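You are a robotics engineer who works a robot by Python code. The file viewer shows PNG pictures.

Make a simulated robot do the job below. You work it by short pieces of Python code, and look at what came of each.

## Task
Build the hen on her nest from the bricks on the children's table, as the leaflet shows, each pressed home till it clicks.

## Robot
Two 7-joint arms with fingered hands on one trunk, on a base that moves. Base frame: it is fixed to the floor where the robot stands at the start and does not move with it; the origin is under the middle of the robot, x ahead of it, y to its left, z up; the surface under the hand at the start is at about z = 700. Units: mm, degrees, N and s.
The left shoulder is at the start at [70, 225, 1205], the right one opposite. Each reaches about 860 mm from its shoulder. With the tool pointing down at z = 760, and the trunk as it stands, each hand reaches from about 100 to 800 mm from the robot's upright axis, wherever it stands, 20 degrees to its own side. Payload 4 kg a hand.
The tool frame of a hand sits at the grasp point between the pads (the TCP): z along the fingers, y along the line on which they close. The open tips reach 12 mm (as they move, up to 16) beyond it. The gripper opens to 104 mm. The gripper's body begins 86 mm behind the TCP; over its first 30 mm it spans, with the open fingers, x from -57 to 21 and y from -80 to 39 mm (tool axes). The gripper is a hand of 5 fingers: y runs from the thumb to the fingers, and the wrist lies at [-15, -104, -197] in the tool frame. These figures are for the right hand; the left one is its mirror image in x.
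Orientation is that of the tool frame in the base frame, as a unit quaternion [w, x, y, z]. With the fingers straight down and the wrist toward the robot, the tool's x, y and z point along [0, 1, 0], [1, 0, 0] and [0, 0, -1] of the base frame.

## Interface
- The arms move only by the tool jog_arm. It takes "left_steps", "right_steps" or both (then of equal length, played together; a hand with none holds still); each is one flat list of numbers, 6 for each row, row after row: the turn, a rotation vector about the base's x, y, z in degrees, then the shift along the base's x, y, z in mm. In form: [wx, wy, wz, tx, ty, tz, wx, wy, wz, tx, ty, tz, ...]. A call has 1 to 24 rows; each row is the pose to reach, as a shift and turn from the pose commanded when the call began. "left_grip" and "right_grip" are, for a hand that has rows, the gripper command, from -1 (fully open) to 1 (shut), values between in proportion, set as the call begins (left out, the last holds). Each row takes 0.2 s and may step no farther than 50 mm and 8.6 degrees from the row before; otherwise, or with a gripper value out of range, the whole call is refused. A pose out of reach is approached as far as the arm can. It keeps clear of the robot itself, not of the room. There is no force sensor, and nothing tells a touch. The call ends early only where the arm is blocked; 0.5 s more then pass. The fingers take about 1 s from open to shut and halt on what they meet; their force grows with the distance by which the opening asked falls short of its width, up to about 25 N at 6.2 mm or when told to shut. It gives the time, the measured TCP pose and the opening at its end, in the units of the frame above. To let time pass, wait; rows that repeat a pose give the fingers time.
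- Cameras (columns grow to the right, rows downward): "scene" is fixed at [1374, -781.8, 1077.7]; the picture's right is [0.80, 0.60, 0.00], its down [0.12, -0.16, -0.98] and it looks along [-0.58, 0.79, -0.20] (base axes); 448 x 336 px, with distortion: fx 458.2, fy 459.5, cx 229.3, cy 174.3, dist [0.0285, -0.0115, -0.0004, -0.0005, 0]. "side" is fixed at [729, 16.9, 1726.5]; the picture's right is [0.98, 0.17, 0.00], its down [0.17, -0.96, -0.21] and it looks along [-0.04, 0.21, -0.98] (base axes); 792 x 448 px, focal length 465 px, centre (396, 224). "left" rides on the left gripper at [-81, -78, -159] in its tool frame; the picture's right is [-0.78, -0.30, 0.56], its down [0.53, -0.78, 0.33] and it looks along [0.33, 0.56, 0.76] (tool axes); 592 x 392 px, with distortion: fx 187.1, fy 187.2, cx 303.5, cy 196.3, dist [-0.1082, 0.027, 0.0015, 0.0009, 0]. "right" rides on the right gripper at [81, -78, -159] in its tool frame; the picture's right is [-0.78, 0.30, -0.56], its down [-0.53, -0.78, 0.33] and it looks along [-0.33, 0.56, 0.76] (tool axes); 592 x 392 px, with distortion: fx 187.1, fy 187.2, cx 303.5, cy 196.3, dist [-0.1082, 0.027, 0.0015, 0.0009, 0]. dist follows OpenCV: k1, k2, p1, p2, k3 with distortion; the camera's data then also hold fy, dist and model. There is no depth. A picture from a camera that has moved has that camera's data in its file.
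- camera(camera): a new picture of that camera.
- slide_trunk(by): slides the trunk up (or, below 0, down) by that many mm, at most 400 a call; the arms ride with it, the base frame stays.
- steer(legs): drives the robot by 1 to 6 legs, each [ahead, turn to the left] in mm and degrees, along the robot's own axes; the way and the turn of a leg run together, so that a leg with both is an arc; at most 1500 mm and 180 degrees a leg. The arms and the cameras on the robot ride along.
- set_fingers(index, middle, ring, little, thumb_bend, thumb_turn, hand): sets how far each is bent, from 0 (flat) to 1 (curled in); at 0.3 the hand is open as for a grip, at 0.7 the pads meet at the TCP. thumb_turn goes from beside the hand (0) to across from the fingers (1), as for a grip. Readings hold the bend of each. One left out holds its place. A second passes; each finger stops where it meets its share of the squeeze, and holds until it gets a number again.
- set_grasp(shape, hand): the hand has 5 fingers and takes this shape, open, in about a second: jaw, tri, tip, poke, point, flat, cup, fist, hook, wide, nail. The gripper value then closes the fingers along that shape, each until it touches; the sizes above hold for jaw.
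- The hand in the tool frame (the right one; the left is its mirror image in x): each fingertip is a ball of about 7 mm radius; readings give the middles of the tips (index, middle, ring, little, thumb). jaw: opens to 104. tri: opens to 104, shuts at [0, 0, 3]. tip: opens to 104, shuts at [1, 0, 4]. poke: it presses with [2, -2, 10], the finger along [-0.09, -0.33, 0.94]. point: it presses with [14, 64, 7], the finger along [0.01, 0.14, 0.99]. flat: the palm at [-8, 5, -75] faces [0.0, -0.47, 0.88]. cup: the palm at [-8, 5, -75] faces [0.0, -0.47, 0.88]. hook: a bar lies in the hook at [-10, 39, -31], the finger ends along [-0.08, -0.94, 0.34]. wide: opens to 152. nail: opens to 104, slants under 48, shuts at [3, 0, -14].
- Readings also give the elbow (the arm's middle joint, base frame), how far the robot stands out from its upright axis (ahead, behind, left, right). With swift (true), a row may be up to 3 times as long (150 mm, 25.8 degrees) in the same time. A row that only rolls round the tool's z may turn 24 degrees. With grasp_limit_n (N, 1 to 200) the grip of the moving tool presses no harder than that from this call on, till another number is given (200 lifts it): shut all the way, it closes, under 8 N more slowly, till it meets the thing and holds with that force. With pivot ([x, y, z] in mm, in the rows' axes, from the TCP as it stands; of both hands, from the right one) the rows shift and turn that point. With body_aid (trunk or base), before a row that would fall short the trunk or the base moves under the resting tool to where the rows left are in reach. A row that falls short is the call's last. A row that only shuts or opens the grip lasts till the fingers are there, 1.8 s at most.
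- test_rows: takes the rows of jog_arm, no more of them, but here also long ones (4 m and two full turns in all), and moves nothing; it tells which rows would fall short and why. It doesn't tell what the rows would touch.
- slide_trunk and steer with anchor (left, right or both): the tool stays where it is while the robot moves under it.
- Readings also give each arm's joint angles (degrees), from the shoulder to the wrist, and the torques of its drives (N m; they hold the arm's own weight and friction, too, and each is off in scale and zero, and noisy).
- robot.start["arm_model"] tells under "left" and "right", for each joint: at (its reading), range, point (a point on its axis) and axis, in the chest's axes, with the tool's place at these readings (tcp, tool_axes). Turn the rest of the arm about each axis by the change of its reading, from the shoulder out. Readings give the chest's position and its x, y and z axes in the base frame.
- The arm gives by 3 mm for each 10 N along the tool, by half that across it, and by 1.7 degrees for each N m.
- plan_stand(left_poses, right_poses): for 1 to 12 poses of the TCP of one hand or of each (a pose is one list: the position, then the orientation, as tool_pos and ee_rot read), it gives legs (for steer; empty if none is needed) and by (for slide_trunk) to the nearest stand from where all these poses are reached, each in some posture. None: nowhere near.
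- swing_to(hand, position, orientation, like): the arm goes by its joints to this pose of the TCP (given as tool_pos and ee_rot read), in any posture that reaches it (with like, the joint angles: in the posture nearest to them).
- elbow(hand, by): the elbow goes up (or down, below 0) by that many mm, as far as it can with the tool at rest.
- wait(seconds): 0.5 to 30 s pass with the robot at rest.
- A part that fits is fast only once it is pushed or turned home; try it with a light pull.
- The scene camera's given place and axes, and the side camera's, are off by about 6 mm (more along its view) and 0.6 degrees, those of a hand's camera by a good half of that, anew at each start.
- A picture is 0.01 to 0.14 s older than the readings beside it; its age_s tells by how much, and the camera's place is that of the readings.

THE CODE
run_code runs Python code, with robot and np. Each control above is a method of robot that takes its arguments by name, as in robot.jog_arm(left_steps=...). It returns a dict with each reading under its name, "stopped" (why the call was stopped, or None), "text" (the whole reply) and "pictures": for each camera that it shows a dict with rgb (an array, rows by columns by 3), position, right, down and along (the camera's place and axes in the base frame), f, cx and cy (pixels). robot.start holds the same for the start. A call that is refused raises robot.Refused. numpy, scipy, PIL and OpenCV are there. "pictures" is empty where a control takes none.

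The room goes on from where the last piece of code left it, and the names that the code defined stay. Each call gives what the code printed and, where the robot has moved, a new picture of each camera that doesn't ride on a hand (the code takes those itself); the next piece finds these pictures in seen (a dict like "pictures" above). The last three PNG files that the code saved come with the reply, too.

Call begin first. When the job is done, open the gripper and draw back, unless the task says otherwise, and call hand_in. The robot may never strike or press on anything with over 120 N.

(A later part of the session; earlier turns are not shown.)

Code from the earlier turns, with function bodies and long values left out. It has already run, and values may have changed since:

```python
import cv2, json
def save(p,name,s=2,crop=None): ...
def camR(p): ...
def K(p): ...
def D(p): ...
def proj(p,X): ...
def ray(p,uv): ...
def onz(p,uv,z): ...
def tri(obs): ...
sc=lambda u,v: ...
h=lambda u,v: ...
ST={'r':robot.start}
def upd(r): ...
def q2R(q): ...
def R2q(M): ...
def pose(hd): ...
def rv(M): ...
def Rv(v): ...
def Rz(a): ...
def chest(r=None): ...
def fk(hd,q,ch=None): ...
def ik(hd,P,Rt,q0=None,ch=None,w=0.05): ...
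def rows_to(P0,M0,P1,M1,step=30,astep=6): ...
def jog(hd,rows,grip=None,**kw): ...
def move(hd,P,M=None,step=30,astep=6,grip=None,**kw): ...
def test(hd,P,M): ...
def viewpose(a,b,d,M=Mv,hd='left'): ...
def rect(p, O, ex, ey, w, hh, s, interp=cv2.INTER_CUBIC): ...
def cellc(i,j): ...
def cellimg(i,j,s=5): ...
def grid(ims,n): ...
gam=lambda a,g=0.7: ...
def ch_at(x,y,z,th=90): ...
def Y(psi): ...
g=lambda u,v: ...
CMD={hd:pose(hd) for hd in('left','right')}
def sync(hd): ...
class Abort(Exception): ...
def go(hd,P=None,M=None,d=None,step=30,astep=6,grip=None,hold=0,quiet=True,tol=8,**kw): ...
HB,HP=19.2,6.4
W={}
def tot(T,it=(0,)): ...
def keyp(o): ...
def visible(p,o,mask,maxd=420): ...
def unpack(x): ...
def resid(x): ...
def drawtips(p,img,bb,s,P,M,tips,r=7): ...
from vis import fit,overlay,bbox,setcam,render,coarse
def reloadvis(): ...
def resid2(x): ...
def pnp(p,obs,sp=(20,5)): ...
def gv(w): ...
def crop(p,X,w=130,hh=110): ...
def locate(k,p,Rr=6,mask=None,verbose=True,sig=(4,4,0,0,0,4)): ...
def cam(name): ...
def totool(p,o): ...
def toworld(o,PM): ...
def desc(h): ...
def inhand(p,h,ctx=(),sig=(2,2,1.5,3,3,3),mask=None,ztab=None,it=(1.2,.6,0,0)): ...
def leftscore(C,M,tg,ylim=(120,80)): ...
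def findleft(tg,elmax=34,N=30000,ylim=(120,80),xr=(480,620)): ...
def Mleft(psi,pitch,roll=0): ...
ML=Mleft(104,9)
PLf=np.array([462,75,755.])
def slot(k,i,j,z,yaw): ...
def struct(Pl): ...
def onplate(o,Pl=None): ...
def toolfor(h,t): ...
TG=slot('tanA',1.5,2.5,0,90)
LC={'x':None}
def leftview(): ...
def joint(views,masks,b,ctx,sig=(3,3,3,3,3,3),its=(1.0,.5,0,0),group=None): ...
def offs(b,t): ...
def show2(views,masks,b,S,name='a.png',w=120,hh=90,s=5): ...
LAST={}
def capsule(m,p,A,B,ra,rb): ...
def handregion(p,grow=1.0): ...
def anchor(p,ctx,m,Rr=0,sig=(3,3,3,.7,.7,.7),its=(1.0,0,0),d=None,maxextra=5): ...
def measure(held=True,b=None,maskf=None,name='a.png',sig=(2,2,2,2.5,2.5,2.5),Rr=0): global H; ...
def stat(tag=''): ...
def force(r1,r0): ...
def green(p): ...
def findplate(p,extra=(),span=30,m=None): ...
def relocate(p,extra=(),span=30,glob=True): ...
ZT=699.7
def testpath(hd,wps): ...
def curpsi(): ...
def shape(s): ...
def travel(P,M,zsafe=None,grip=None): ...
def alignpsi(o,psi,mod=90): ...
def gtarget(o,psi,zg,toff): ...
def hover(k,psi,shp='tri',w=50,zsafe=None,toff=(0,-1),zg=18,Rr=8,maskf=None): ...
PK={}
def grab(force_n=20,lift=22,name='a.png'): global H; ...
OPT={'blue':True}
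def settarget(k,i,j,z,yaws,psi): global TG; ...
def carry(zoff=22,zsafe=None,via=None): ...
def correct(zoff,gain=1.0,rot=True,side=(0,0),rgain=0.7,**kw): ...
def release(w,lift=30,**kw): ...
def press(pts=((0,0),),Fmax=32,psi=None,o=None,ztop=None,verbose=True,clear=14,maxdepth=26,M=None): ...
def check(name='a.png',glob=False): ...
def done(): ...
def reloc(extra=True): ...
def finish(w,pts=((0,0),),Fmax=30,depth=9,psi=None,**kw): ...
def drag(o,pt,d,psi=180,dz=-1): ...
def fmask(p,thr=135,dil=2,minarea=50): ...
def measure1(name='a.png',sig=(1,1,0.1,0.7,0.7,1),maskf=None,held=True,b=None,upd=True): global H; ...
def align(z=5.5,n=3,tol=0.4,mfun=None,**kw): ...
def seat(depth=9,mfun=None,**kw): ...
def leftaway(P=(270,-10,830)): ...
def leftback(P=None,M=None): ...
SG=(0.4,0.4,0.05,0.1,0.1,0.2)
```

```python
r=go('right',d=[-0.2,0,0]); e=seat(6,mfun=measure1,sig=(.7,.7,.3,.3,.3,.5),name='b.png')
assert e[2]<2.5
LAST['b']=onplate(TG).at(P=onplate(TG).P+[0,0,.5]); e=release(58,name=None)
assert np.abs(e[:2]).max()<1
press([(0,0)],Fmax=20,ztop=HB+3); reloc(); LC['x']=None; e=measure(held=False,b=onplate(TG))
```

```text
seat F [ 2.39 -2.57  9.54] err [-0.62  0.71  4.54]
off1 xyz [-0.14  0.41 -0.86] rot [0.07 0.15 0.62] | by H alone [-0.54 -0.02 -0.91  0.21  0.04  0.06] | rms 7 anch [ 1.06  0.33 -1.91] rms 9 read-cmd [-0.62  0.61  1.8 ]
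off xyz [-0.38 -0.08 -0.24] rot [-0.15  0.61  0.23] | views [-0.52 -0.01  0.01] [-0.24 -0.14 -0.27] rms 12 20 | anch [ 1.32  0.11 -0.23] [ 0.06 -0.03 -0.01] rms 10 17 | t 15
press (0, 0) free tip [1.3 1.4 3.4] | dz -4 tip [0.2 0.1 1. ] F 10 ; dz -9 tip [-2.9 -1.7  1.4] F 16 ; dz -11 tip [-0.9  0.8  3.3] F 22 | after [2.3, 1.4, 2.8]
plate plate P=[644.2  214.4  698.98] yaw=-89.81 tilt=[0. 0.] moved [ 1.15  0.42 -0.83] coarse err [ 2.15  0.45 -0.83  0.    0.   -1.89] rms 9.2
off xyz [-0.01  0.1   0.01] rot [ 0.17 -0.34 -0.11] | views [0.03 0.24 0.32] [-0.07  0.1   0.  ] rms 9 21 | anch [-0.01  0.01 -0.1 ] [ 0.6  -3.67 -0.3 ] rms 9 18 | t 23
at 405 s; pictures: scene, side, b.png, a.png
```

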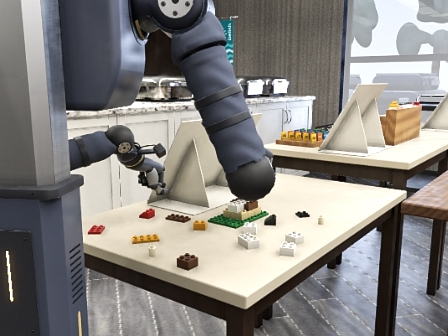

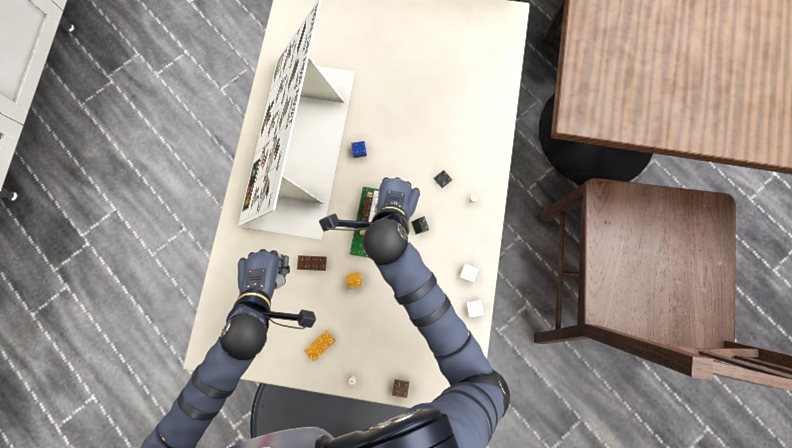

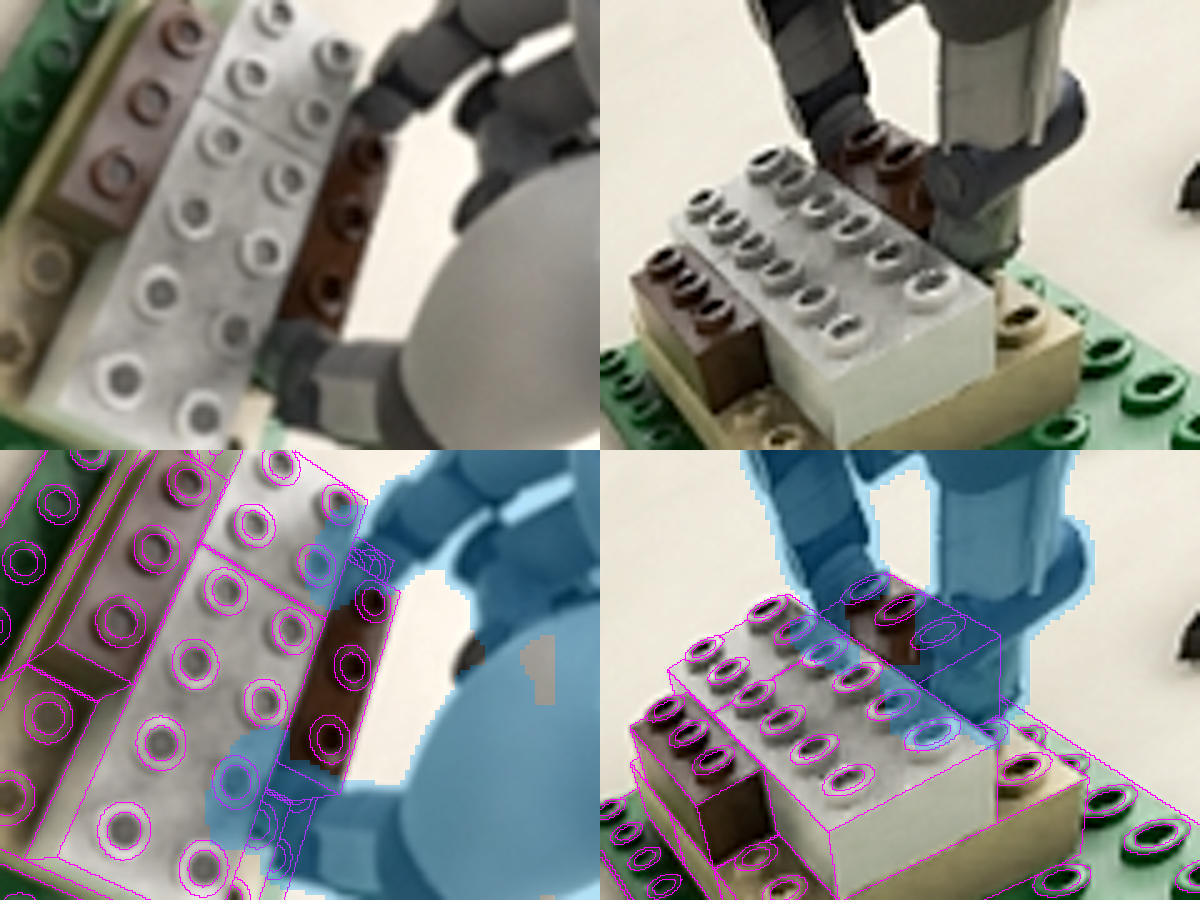

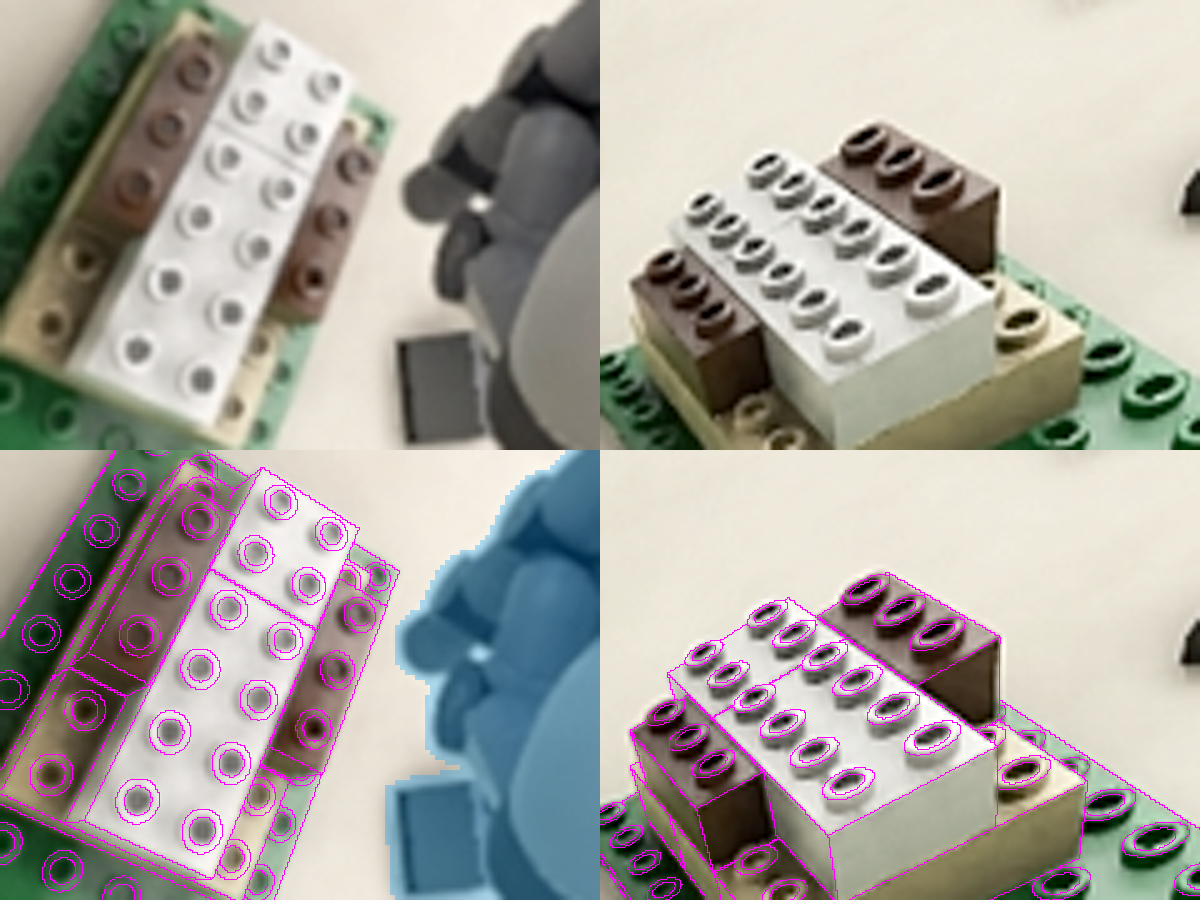

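```python
done(); leftaway()
travel([620,120,795],Y(160),795); hover('bplate',187.4,shp='tri',w=78,zsafe=780,zg=10.5); print(ST['r']['right_fingertips'])
```

```text
['tanA', 'tanB', 'tanC', 'w22a', 'w24', 'b13a', 'b13b']
locate bplate P=[519.11 101.07 699.7 ] yaw=7.60 tilt=[0. 0.] moved [ 2.72 -0.17  0.  ] 0.06 rms 5.9
locate bplate P=[519.46 100.69 699.7 ] yaw=7.44 tilt=[0. 0.] moved [ 0.35 -0.39  0.  ] -0.16 rms 6.5
inhand P=[ 0.77 -1.13 40.66] yaw=-90.00 tilt(tool x,y)=[-0.11 -0.01] [9.3, 38.2, -36.8, 108.9, 54.4, -59.1, -32.1]
[[9.3, 45.0, 4.4], [-9.4, 45.7, 4.1], [-25.4, -7.2, -55.3], [-37.0, -8.3, -61.0], [0.0, -46.8, 3.3]]
at 414 s; pictures: scene, side, a.png
```

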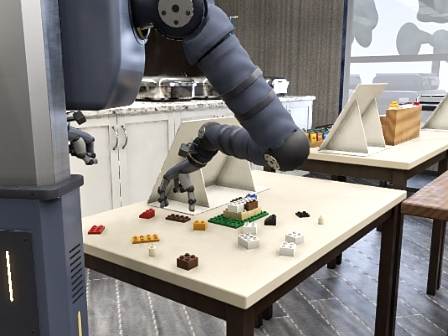

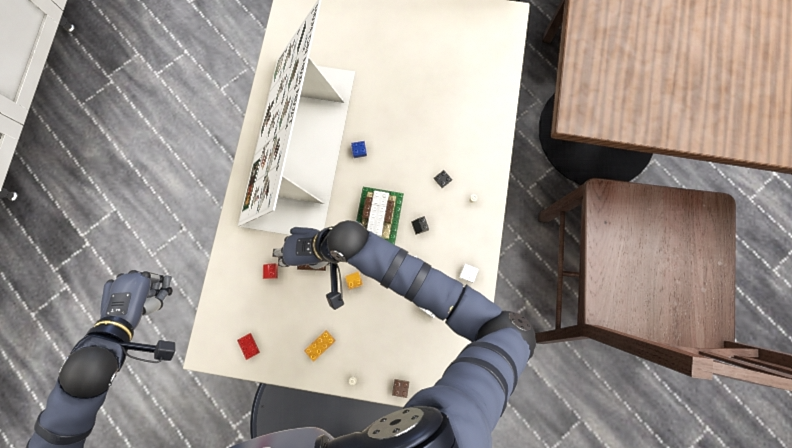

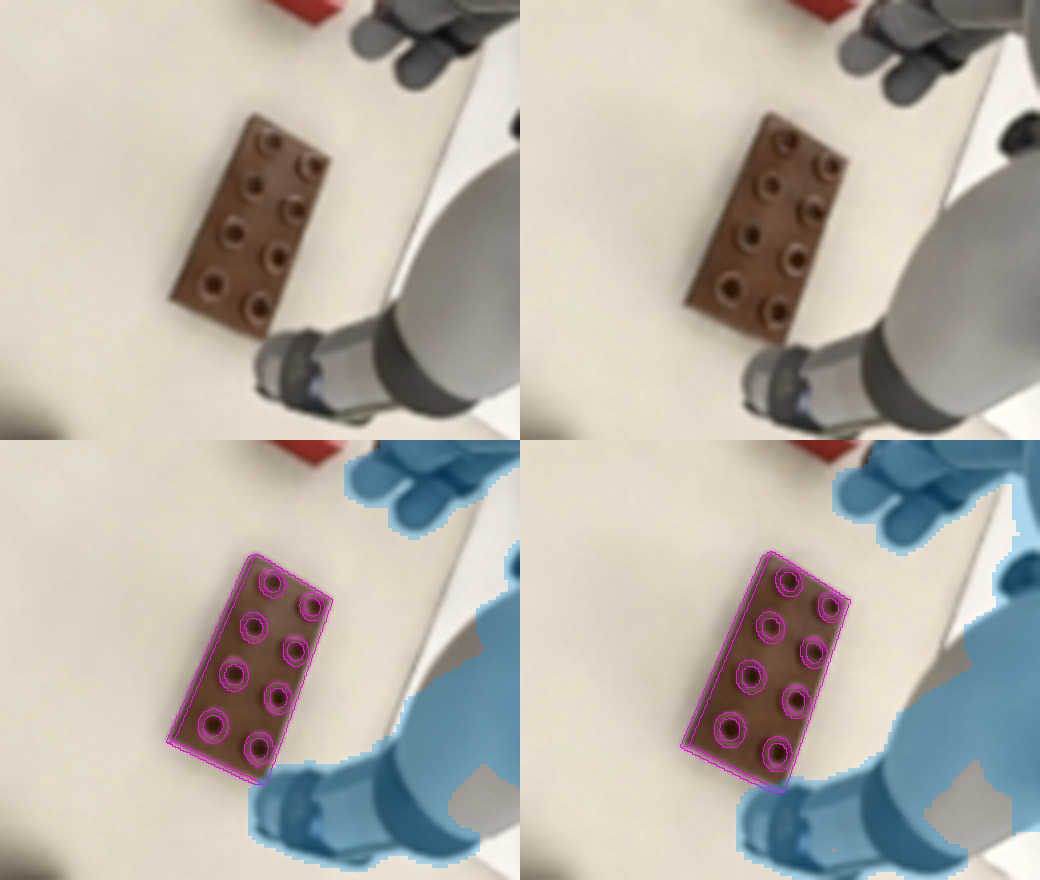

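```python
P,M=gtarget(W['bplate'],187.4,16,(0,-1)); P=P-PK['bias']*[1,1,0]; r0=go('right',P,M,step=8); stat()
for dz in [13,11.5,10,8.5]:
    r=go('right',[P[0],P[1],ZT+dz]); print(dz,'read h %.1f'%(pose('right')[0][2]-ZT),'F',force(r,r0))
p=cam('right'); i1=locate('bplate',p,Rr=0,sig=(2,2,2,0,0,2)); print(desc(totool(p,W['bplate']))); save(i1,'a.png',1)
```

```text
cmd z 715.7 read [519.1  99.3 716.3] err [ 0.48 -0.01  0.6 ] w 77.2 tips z [4.4 4.1 3.3] tq [6.33, 3.39, 3.96, 5.2]
13 read h 14.9 F [ 0.03  0.47 -0.41]
11.5 read h 12.8 F [-0.21  0.23 -0.17]
10 read h 12.5 F [-1.47  0.88 -0.13]
8.5 read h 10.0 F [-0.85  0.5   3.2 ]
locate bplate P=[517.79 102.02 695.93] yaw=7.68 tilt=[0. 0.] moved [-1.67  1.33 -3.77] 0.24 rms 6.0
inhand P=[-2.12 -0.31 13.81] yaw=-90.17 tilt(tool x,y)=[-0.29  0.15]
at 417 s; pictures: scene, side, a.png
```

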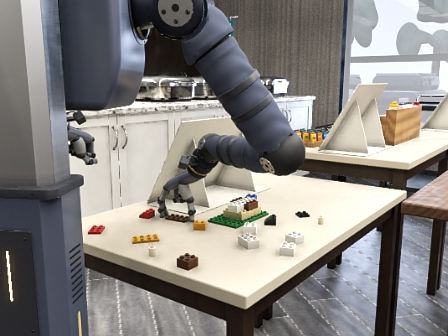

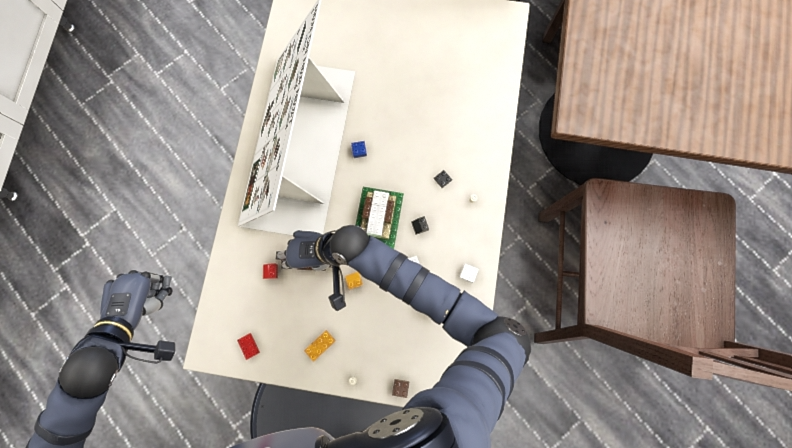

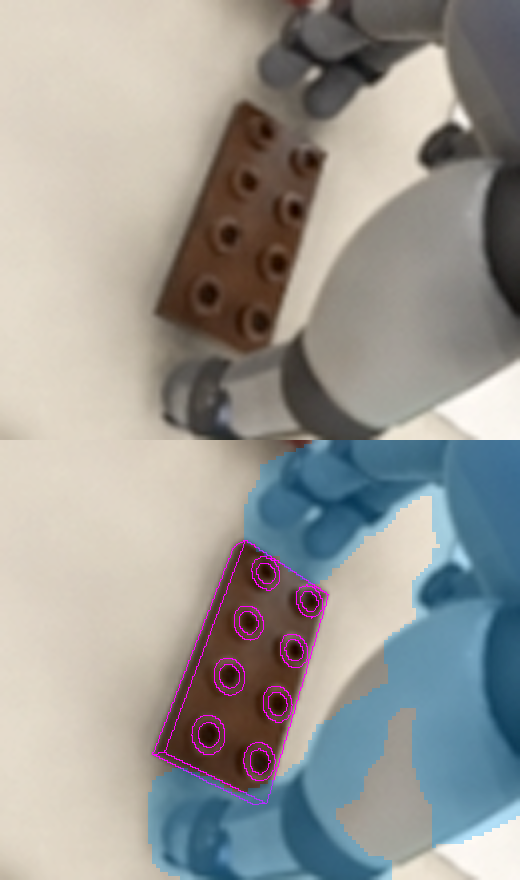

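```python
W['bplate']=W['bplate'].at(P=[519.4,100.7,ZT]); locate('bplate',p,Rr=0); H=totool(p,W['bplate']); print(desc(H))
r=go('right',grip=1,grasp_limit_n=10,hold=1); stat(); print(r['right_fingertips'])
r=go('right',d=[0,0,24],step=4); stat(); print(r['right_fingertips'])
p=cam('right'); H,i2=inhand(p,H.at(P=[H.P[0],-1.5,H.P[2]]),sig=(2,2,0.4,2.5,2.5,2.5)); save(i2,'a.png',1)
```

```text
locate bplate P=[519.76 100.16 699.7 ] yaw=7.63 tilt=[0. 0.] moved [ 0.36 -0.54  0.  ] -0.05 rms 7.0
inhand P=[-0.04 -2.01 10.03] yaw=-90.12 tilt(tool x,y)=[-0.29  0.15]
 cmd z 708.2 read [517.4  99.7 710. ] err [-1.22  0.39  1.8 ] w 62.6 tips z [4.  5.1 2.6] tq [5.35, 3.86, 2.62, 3.73]
[[9.1, 35.8, 4.0], [-8.8, 38.7, 5.1], [-25.4, -7.2, -55.3], [-37.0, -8.3, -61.0], [-0.1, -40.4, 2.6]]
 cmd z 732.2 read [518.5  99.8 732.1] err [-0.12  0.49 -0.1 ] w 29.3 tips z [4.2 3.8 3. ] tq [6.71, 3.4, 4.07, 5.27]
[[8.9, 19.1, 4.2], [-7.9, 20.7, 3.8], [-24.8, -7.2, -56.0], [-35.6, -7.3, -61.5], [0.6, -21.1, 3.0]]
inhand P=[ 1.68 -3.29 10.13] yaw=-86.67 tilt(tool x,y)=[ 0.05 -1.03] rms 16.6 sd [0.35 0.38 0.39 1.86 1.76 0.97]
at 419 s; pictures: scene, side, a.png
```

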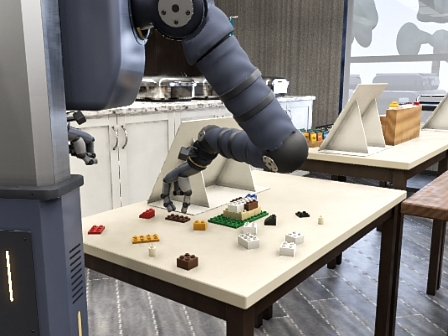

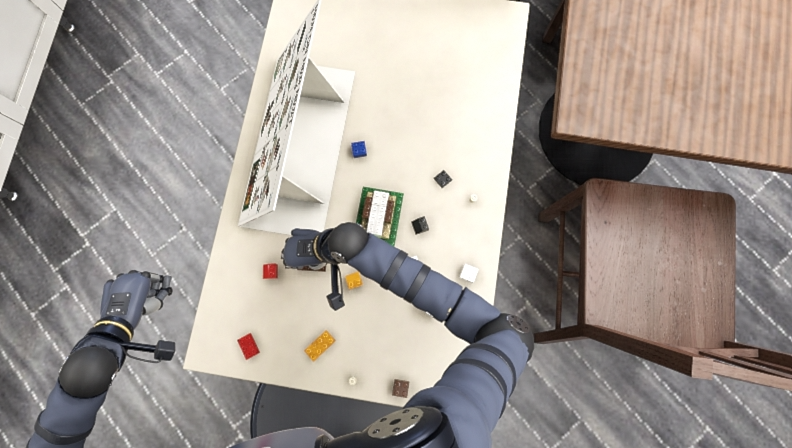

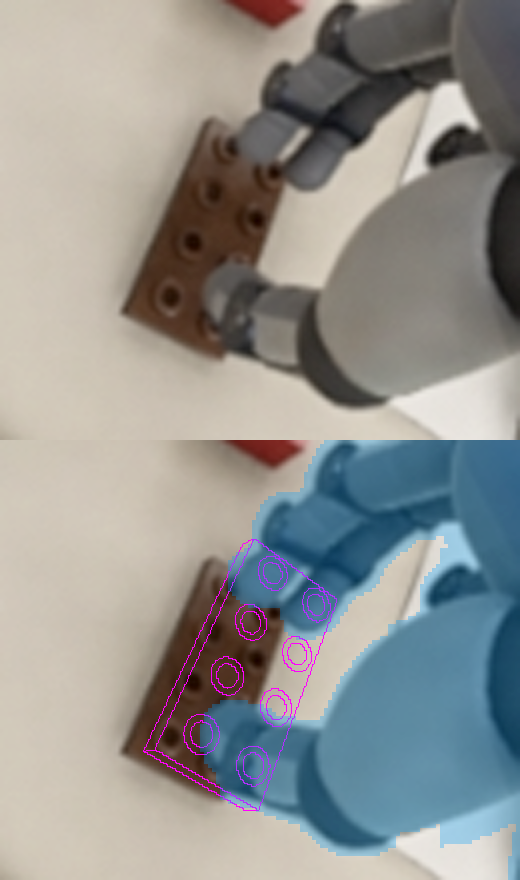

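```python
r=go('right',d=[0,0,12],grip=gv(76),hold=2); p=cam('right'); i1=locate('bplate',p,Rr=5)
P,M=gtarget(W['bplate'],187.4,16,(0,-1)); P=P-(p['tool'][0]-CMD['right'][0])*[1,1,0]; r0=go('right',P,M,step=8)
r=go('right',[P[0],P[1],ZT+8.8],step=2); print('read h %.1f'%(pose('right')[0][2]-ZT),'F',force(r,r0))
p=cam('right'); locate('bplate',p,Rr=0); H=totool(p,W['bplate']); print(desc(H))
r=go('right',grip=1,grasp_limit_n=18,hold=4); stat(); print(force(r,r0),r['right_fingertips'])
for k in range(4):
    r=go('right',d=[0,0,0.7],hold=2); stat(); print('  ',force(r,r0),np.array(r['right_fingertips'])[[0,1,4],1])
p=cam('right'); H,i2=inhand(p,H.at(P=[H.P[0],-1.5,H.P[2]]),sig=(2,2,0.4,2.5,2.5,2.5)); save(np.hstack([i1,i2]),'a.png',1)
```

```text
locate bplate P=[519.98  99.13 699.7 ] yaw=6.73 tilt=[0. 0.] moved [ 0.22 -1.03  0.  ] -0.91 rms 7.2
read h 11.9 F [-1.61 -0.03  2.07]
locate bplate P=[519.26  99.02 699.7 ] yaw=6.65 tilt=[0. 0.] moved [-0.72 -0.12  0.  ] -0.08 rms 6.0
inhand P=[ 0.05 -1.85 11.99] yaw=-89.69 tilt(tool x,y)=[-0.18  0.16]
 cmd z 708.5 read [518.6  99.5 713.6] err [-0.43  0.8   5.1 ] w 53.3 tips z [4.2 2.7 3.5] tq [4.33, 4.44, 2.28, 3.13]
[-0.05  0.05  7.26] [[7.8, 32.3, 4.2], [-9.4, 32.6, 2.7], [-24.5, -7.0, -58.1], [-36.3, -8.9, -65.8], [-0.3, -37.3, 3.5]]
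 cmd z 709.2 read [517.7  99.7 714.7] err [-1.33  1.    5.5 ] w 47.9 tips z [3.8 2.5 2.8] tq [3.57, 4.43, 1.67, 2.55]
   [0.18 0.4  9.36] [ 29.8  30.  -33.1]
 cmd z 709.9 read [517.5  99.2 715. ] err [-1.53  0.5   5.1 ] w 46.5 tips z [4.  3.3 2.5] tq [3.29, 4.72, 1.86, 2.77]
   [-0.86  0.78  8.35] [ 29.   30.4 -32.7]
 cmd z 710.6 read [517.6  99.2 715. ] err [-1.43  0.5   4.4 ] w 45.8 tips z [4.  3.3 2.5] tq [3.54, 4.93, 2.24, 2.89]
   [-1.26  0.49  7.44] [ 29.   30.4 -32.7]
 cmd z 711.3 read [517.6  99.2 715. ] err [-1.43  0.5   3.7 ] w 45.8 tips z [4.  3.3 2.5] tq [4.08, 4.49, 2.44, 2.91]
   [-0.17 -0.04  7.66] [ 29.   30.4 -32.7]
inhand P=[ 1.63 -5.02 13.05] yaw=-90.50 tilt(tool x,y)=[-6.21  0.29] rms 5.4 sd [0.17 0.14 0.3  0.41 0.47 0.27]
at 429 s; pictures: scene, side, a.png
```

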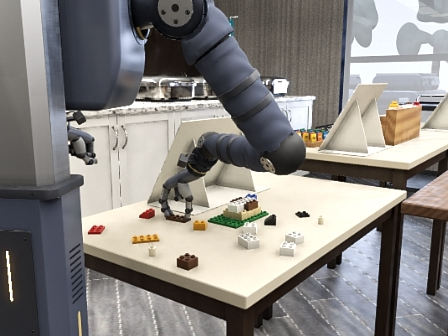

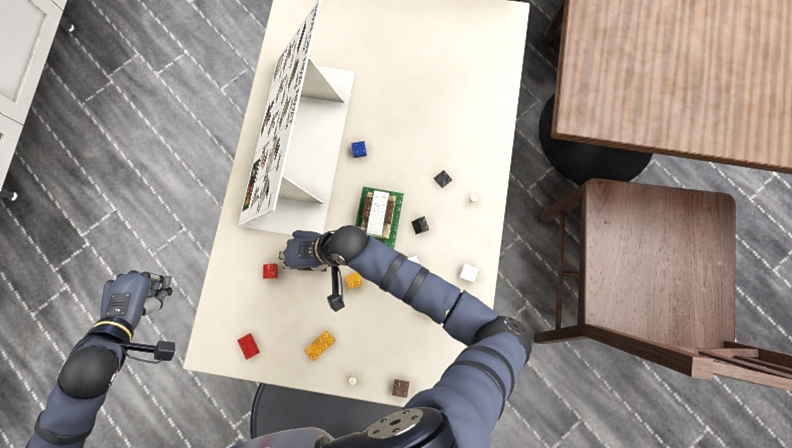

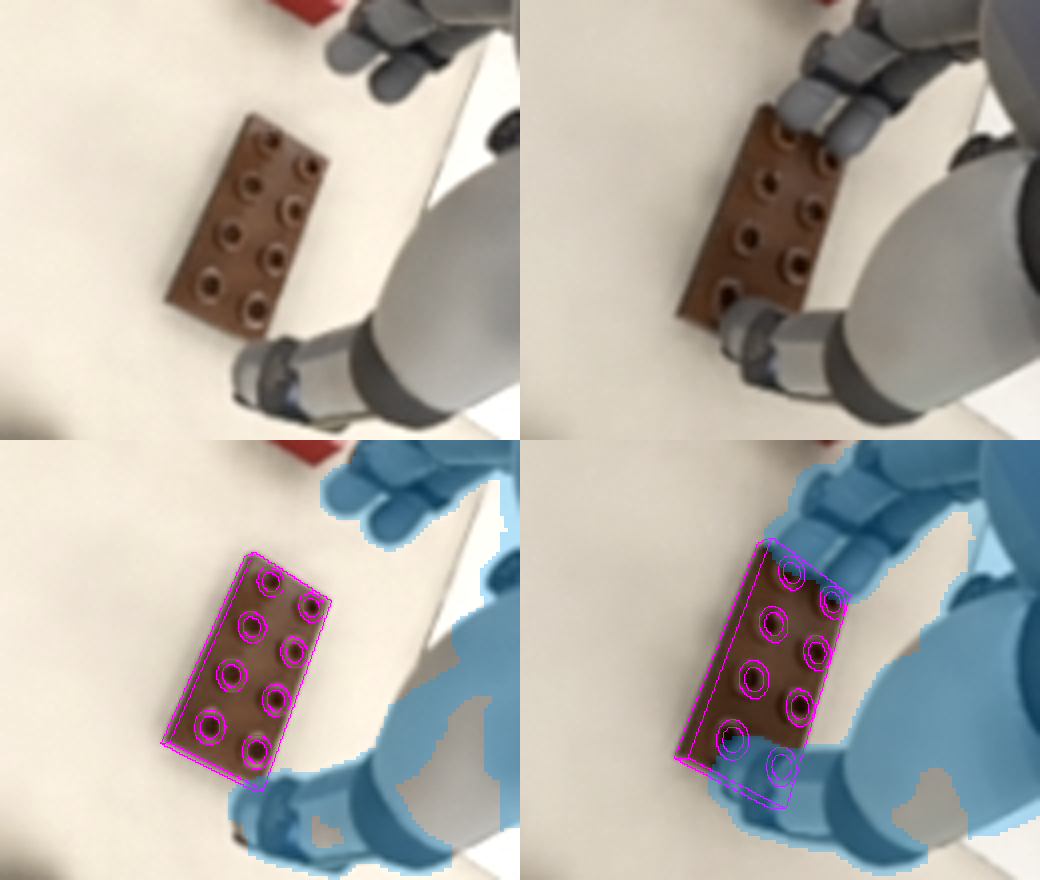

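```python
r=go('right',grip=gv(76),hold=2,tol=12); r=go('right',d=[0,0,40],step=8); p=cam('right'); locate('bplate',p,Rr=5)
o=W['bplate']; psi=o.yaw()+90
print(testpath('right',[(o.P+[20,-10,70],Y(140)),(o.P+[0,0,60],Y(psi)),(o.P+[0,0,-8],Y(psi))]))
go('right',o.P+[20,-10,70],Y(140)); shape('nail'); go('right',o.P+[0,0,50],Y(psi),grip=gv(43),hold=2); r=go('right',o.P+[0,0,22],Y(psi),step=10)
print(r['right_width'],r['right_fingertips'],r['right_joint angles'],r['right_elbow'])
p=cam('right'); i1=locate('bplate',p,Rr=5); print(desc(totool(p,W['bplate'])))
pl=cam('left'); bb=crop(pl,o.P+[0,0,25],130,110); save(np.hstack([i1,np.vstack(overlay(pl,[W['bplate']],bb,4))]),'a.png',1)
```

```text
locate bplate P=[535.07  99.99 699.7 ] yaw=7.19 tilt=[0. 0.] moved [15.8   0.97  0.  ] 0.54 rms 5.6
['every row is in reach']
42.5 [[1.7, 29.4, -14.1], [-8.7, -3.8, -47.3], [-25.5, -7.1, -55.0], [-35.9, -7.5, -61.2], [0.0, -29.6, -14.4]] [-10.3, 11.5, -30.5, 115.1, -25.8, -78.9, 55.7] [836.9, -143.9, 883.1]
locate bplate P=[535.44 100.86 699.7 ] yaw=6.84 tilt=[0. 0.] moved [0.37 0.87 0.  ] -0.35 rms 9.6
inhand P=[ 0.15  0.04 22.19] yaw=-179.46 tilt(tool x,y)=[-0.08 -0.01]
at 438 s; pictures: scene, side, a.png
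```

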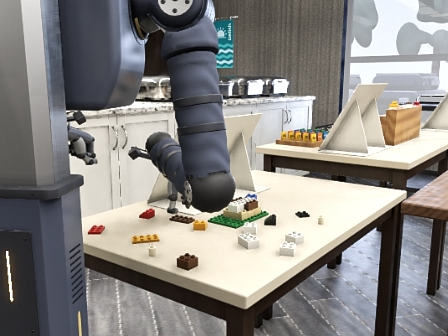

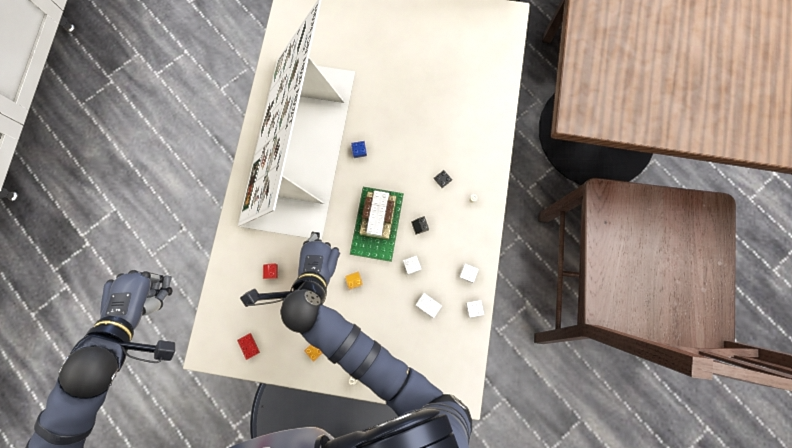

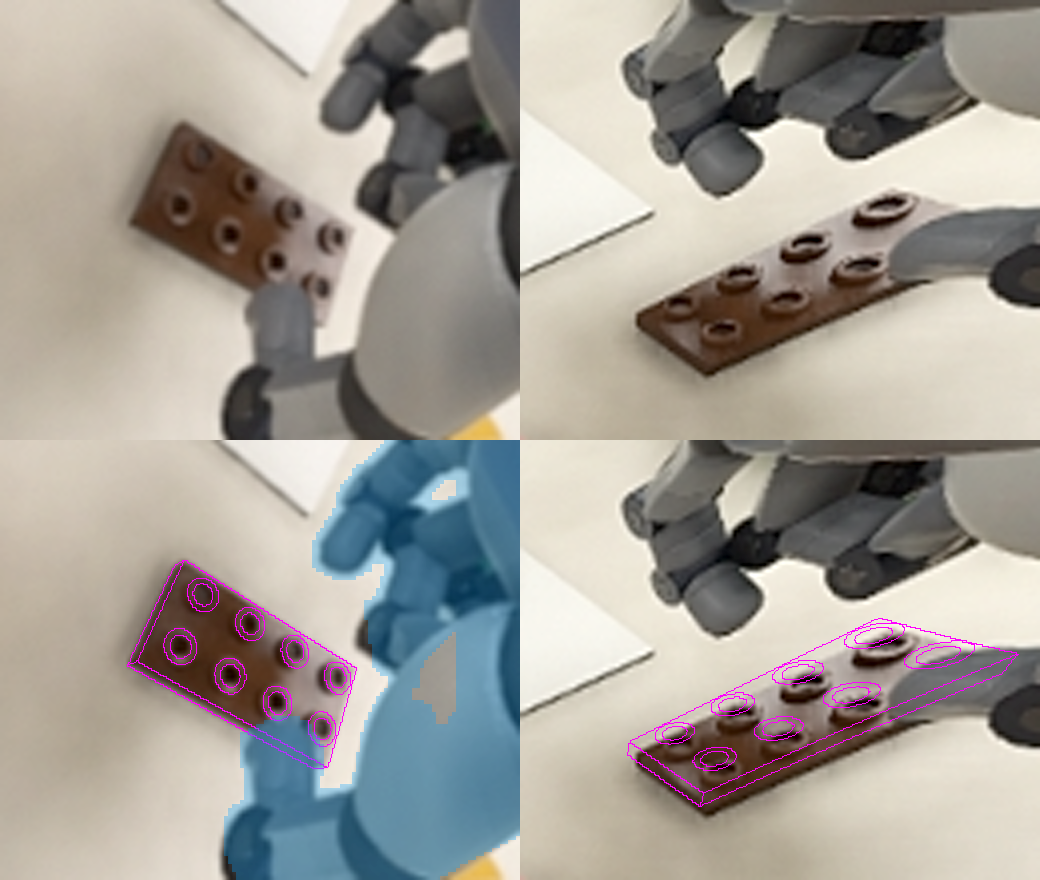

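```python
def touchdown(k,psi,h0=2,hmin=-11,Fc=2.5,xoff=1.0,bias=np.zeros(3)):
    P,M=gtarget(W[k],psi,h0,(xoff,0)); P=P-bias*[1,1,0]; r0=go('right',P,M,step=6); h_=h0; e0=pose('right')[0][2]-CMD['right'][0][2]
    while h_>hmin:
        h_-=1.5; r=go('right',[P[0],P[1],ZT+h_]); F=force(r,r0); print(h_,'read h %.1f F %.1f'%(pose('right')[0][2]-ZT,F[2]),end=' | ')
        if F[2]>Fc: break
    print(); return r0
r0=touchdown('bplate',psi,bias=p['tool'][0]-CMD['right'][0])
p=cam('right'); i1=locate('bplate',p,Rr=0); H=totool(p,W['bplate']); print(desc(H))
r=go('right',grip=1,grasp_limit_n=5,hold=4); stat(); print(force(r,r0),np.array(r['right_fingertips'])[[0,4]])
pl=cam('left'); i3=np.vstack(overlay(pl,[],bb,4))
r=go('right',d=[0,0,24],step=8); stat(); print(np.array(r['right_fingertips'])[[0,4]])
p=cam('right'); H,i2=inhand(p,H,sig=(2,2,1,4,4,4)); pl=cam('left'); i3[440:]=overlay(pl,[],bb,4)[0]; save(np.hstack([i1,i2,i3]),'a.png',1)
```

```text
0.5 read h 0.1 F 0.7 | -1.0 read h -1.0 F 0.2 | -2.5 read h -2.1 F 1.0 | -4.0 read h -2.2 F 0.2 | -5.5 read h -5.5 F -0.4 | -7.0 read h -6.2 F 2.5 | -8.5 read h -6.3 F 4.6 | 
locate bplate P=[535.19 100.33 699.7 ] yaw=6.77 tilt=[0. 0.] moved [-0.25 -0.53  0.  ] -0.07 rms 9.8
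inhand P=[ 0.43  0.29 -6.46] yaw=-179.82 tilt(tool x,y)=[-0.01  0.16]
 cmd z 691.2 read [535.4  99.8 693. ] err [-0.54 -0.33  1.8 ] w 28.5 tips z [-13.6 -47.6 -14.2] tq [1.51, -0.71, -0.28, 5.63]
[-1.03  1.79  1.38] [[  3.6  16.2 -13.6]
 [  2.1 -27.3 -14.2]]
 cmd z 715.2 read [534.6  99.  714.3] err [-1.34 -1.13 -0.9 ] w 25.9 tips z [-12.8 -56.9 -15.7] tq [3.75, -1.32, 0.22, 6.18]
[[  3.   17.5 -12.8]
 [  2.3 -25.3 -15.7]]
inhand P=[ 0.31 -3.47 -4.83] yaw=-179.74 tilt(tool x,y)=[4.8  3.75] rms 13.5 sd [0.26 0.31 0.53 0.7  0.74 0.46]
at 446 s; pictures: scene, side, a.png
```

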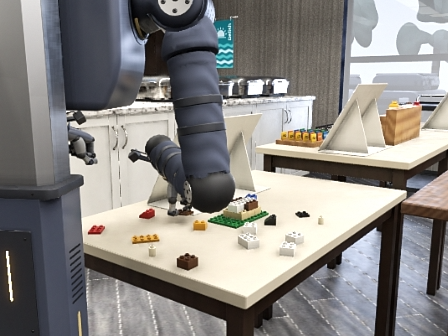

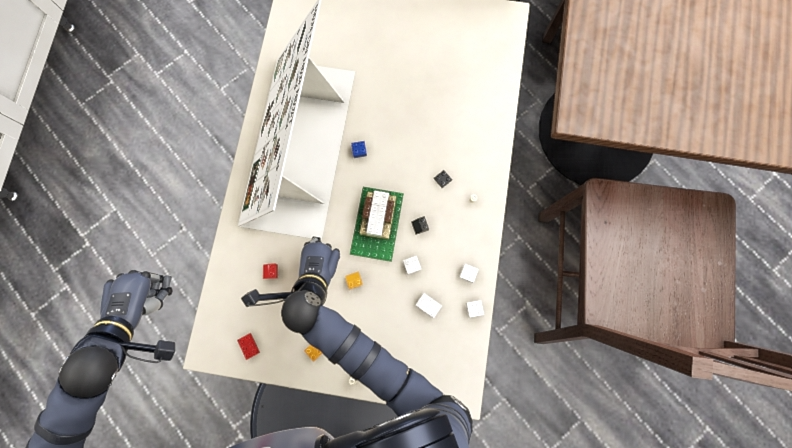

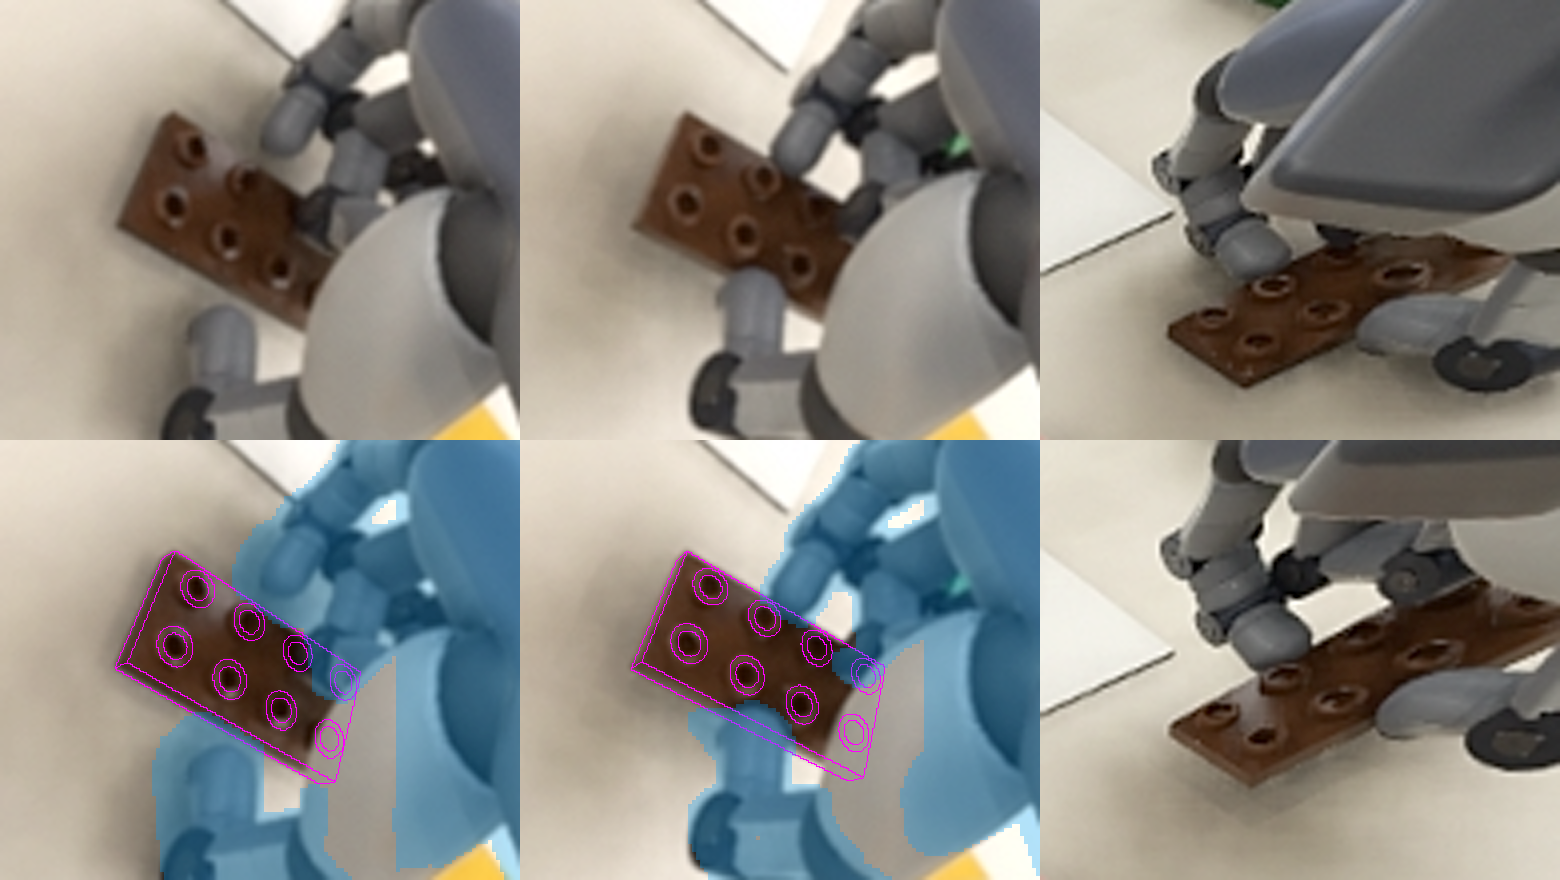

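```python
OPT['thumb']=True
def thumbmask(p):
    a=cv2.GaussianBlur(p['rgb'].astype(np.float32),(0,0),0.7); gy=a.mean(2); gm=np.hypot(cv2.Sobel(gy,-1,1,0),cv2.Sobel(gy,-1,0,1))/8
    m=(gm<7)&(a.max(2)-a.min(2)<0.16*a.max(2)+4)&(gy<225); m[:,:300]=0; m[:,362:]=0; m[:215]=0; m[300:]=0
    m=cv2.morphologyEx(m.astype(np.uint8),cv2.MORPH_OPEN,np.ones((5,5))); n,lb=cv2.connectedComponents(m); l=lb[250,345]
    if l==0: return np.zeros(m.shape,bool)
    ys,xs=np.nonzero(lb==l); o=np.zeros(m.shape,np.uint8); cv2.fillConvexPoly(o,cv2.convexHull(np.c_[xs,ys].astype(np.int32)),1)
    return cv2.dilate(o,cv2.getStructuringElement(cv2.MORPH_ELLIPSE,(9,9)))>0
fmask0=fmask
def fmask(p,**kw):
    m=fmask0(p,**kw)
    return m|thumbmask(p) if p['name']=='right' and OPT['thumb'] else m
TG=slot('bplate',3.5,2.5,2*HB,90); settarget('bplate',3.5,2.5,2*HB,[90,270],90)
r=go('right',d=[0,0,55],step=10); P,M=toolfor(H,onplate(TG)); r=go('right',[P[0],P[1],770],M,step=15,astep=3); r=go('right',P+[0,0,20],M,step=8); print(r['right_width'])
leftback(); e=measure(sig=(2,2,2,4,4,3),Rr=3,name=None); e=measure(sig=(2,2,2,3,3,3))
```

```text
target bplate P=[-16.    0.   44.8] yaw=90.00 tilt=[0. 0.] (np.float64(4.826214276309637), 90)
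26.5
off xyz [-0.75 -1.16 18.83] rot [ 5.25 -5.45  2.24] | views [-1.14 -1.1  18.5 ] [-0.31  0.16 18.2 ] rms 12 17 | anch [-1.24 -0.01 -0.01] [ 0.2  -4.92 -0.1 ] rms 14 18 | t 27
    inhand P=[ 2.94 -3.97 -3.43] yaw=177.95 tilt(tool x,y)=[11.68 -1.58] read-cmd [ 0.08 -0.88 -0.28] w 25.8
off xyz [-0.8  -1.47 18.83] rot [ 5.2  -4.77  3.21] | views [-0.06 -1.42 18.68] [-0.36  0.06 18.17] rms 9 18 | anch [-0.24  0.01  0.53] [-0.   -0.02  0.05] rms 9 18 | t 14
    inhand P=[ 0.76 -3.95 -4.21] yaw=176.99 tilt(tool x,y)=[ 9.14 -1.17] read-cmd [ 0.08 -0.88 -0.28] w 25.8
at 454 s; pictures: scene, side, a.png
```

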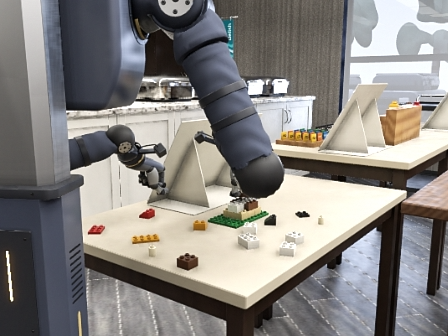

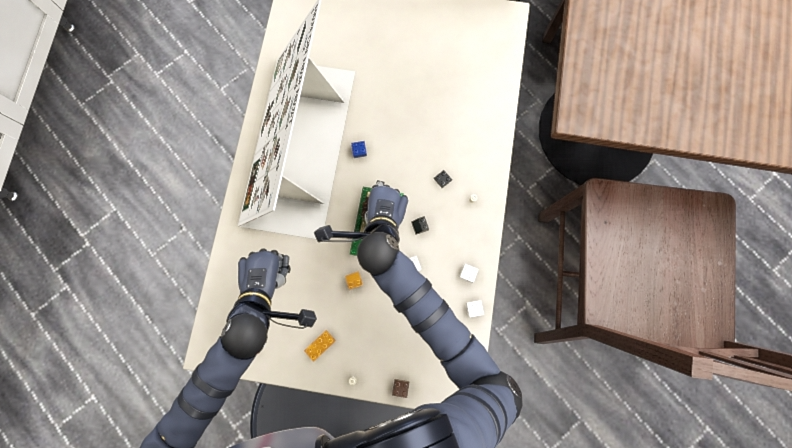

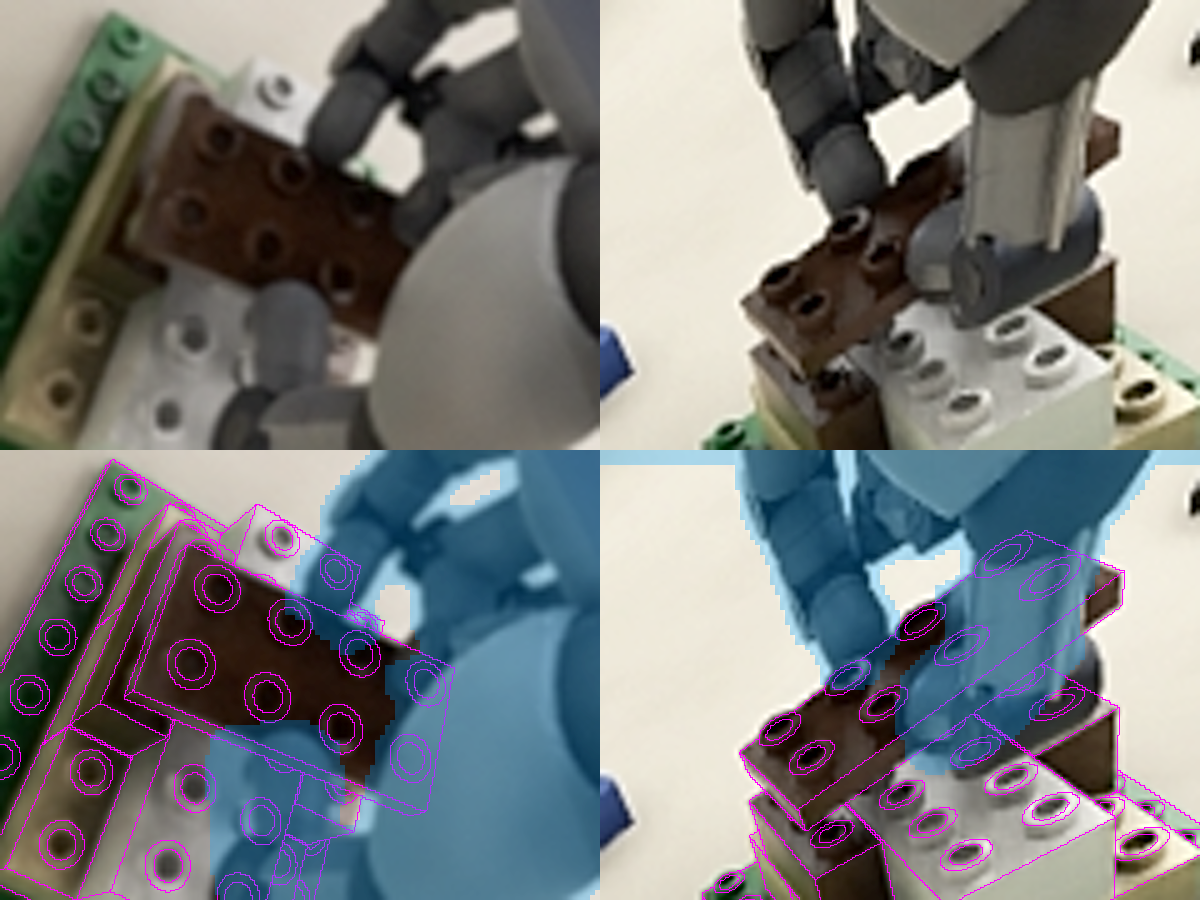

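```python
r=correct(12,rgain=0.9); e=measure(name=None); r=correct(6.5,rgain=0.8,gain=0.8); e=measure(); print(rv(CMD['right'][1]@Y(90).T),ST['r']['right_fingertips'])
```

```text
off xyz [ 0.12  0.68 12.25] rot [ 2.16 -0.5   0.54] | views [ 0.51  0.41 12.02] [ 0.61  2.07 11.47] rms 9 19 | anch [-0.3   0.63  0.07] [ 0.2   0.06 -0.05] rms 10 17 | t 18
    inhand P=[ 0.59 -3.42 -4.07] yaw=176.93 tilt(tool x,y)=[ 9.3  -2.59] read-cmd [-0.02 -0.09 -0.29] w 25.8
off xyz [-0.19 -0.03  6.39] rot [ 0.14 -0.21  0.11] | views [ 0.47 -0.1   5.93] [0.13 0.92 5.86] rms 8 16 | anch [-0.7   1.44  1.05] [-0.01  0.13 -0.  ] rms 10 15 | t 15
    inhand P=[ 0.51 -3.29 -3.87] yaw=176.91 tilt(tool x,y)=[ 9.24 -2.64] read-cmd [-1.22  0.68  1.56] w 25.8
[-2.5   9.41 -3.18] [[2.5, 16.8, -13.4], [-8.9, -3.4, -57.1], [-24.7, -5.1, -63.9], [-36.7, -6.2, -69.0], [0.8, -24.3, -15.8]]
at 455 s; pictures: scene, side, a.png
```

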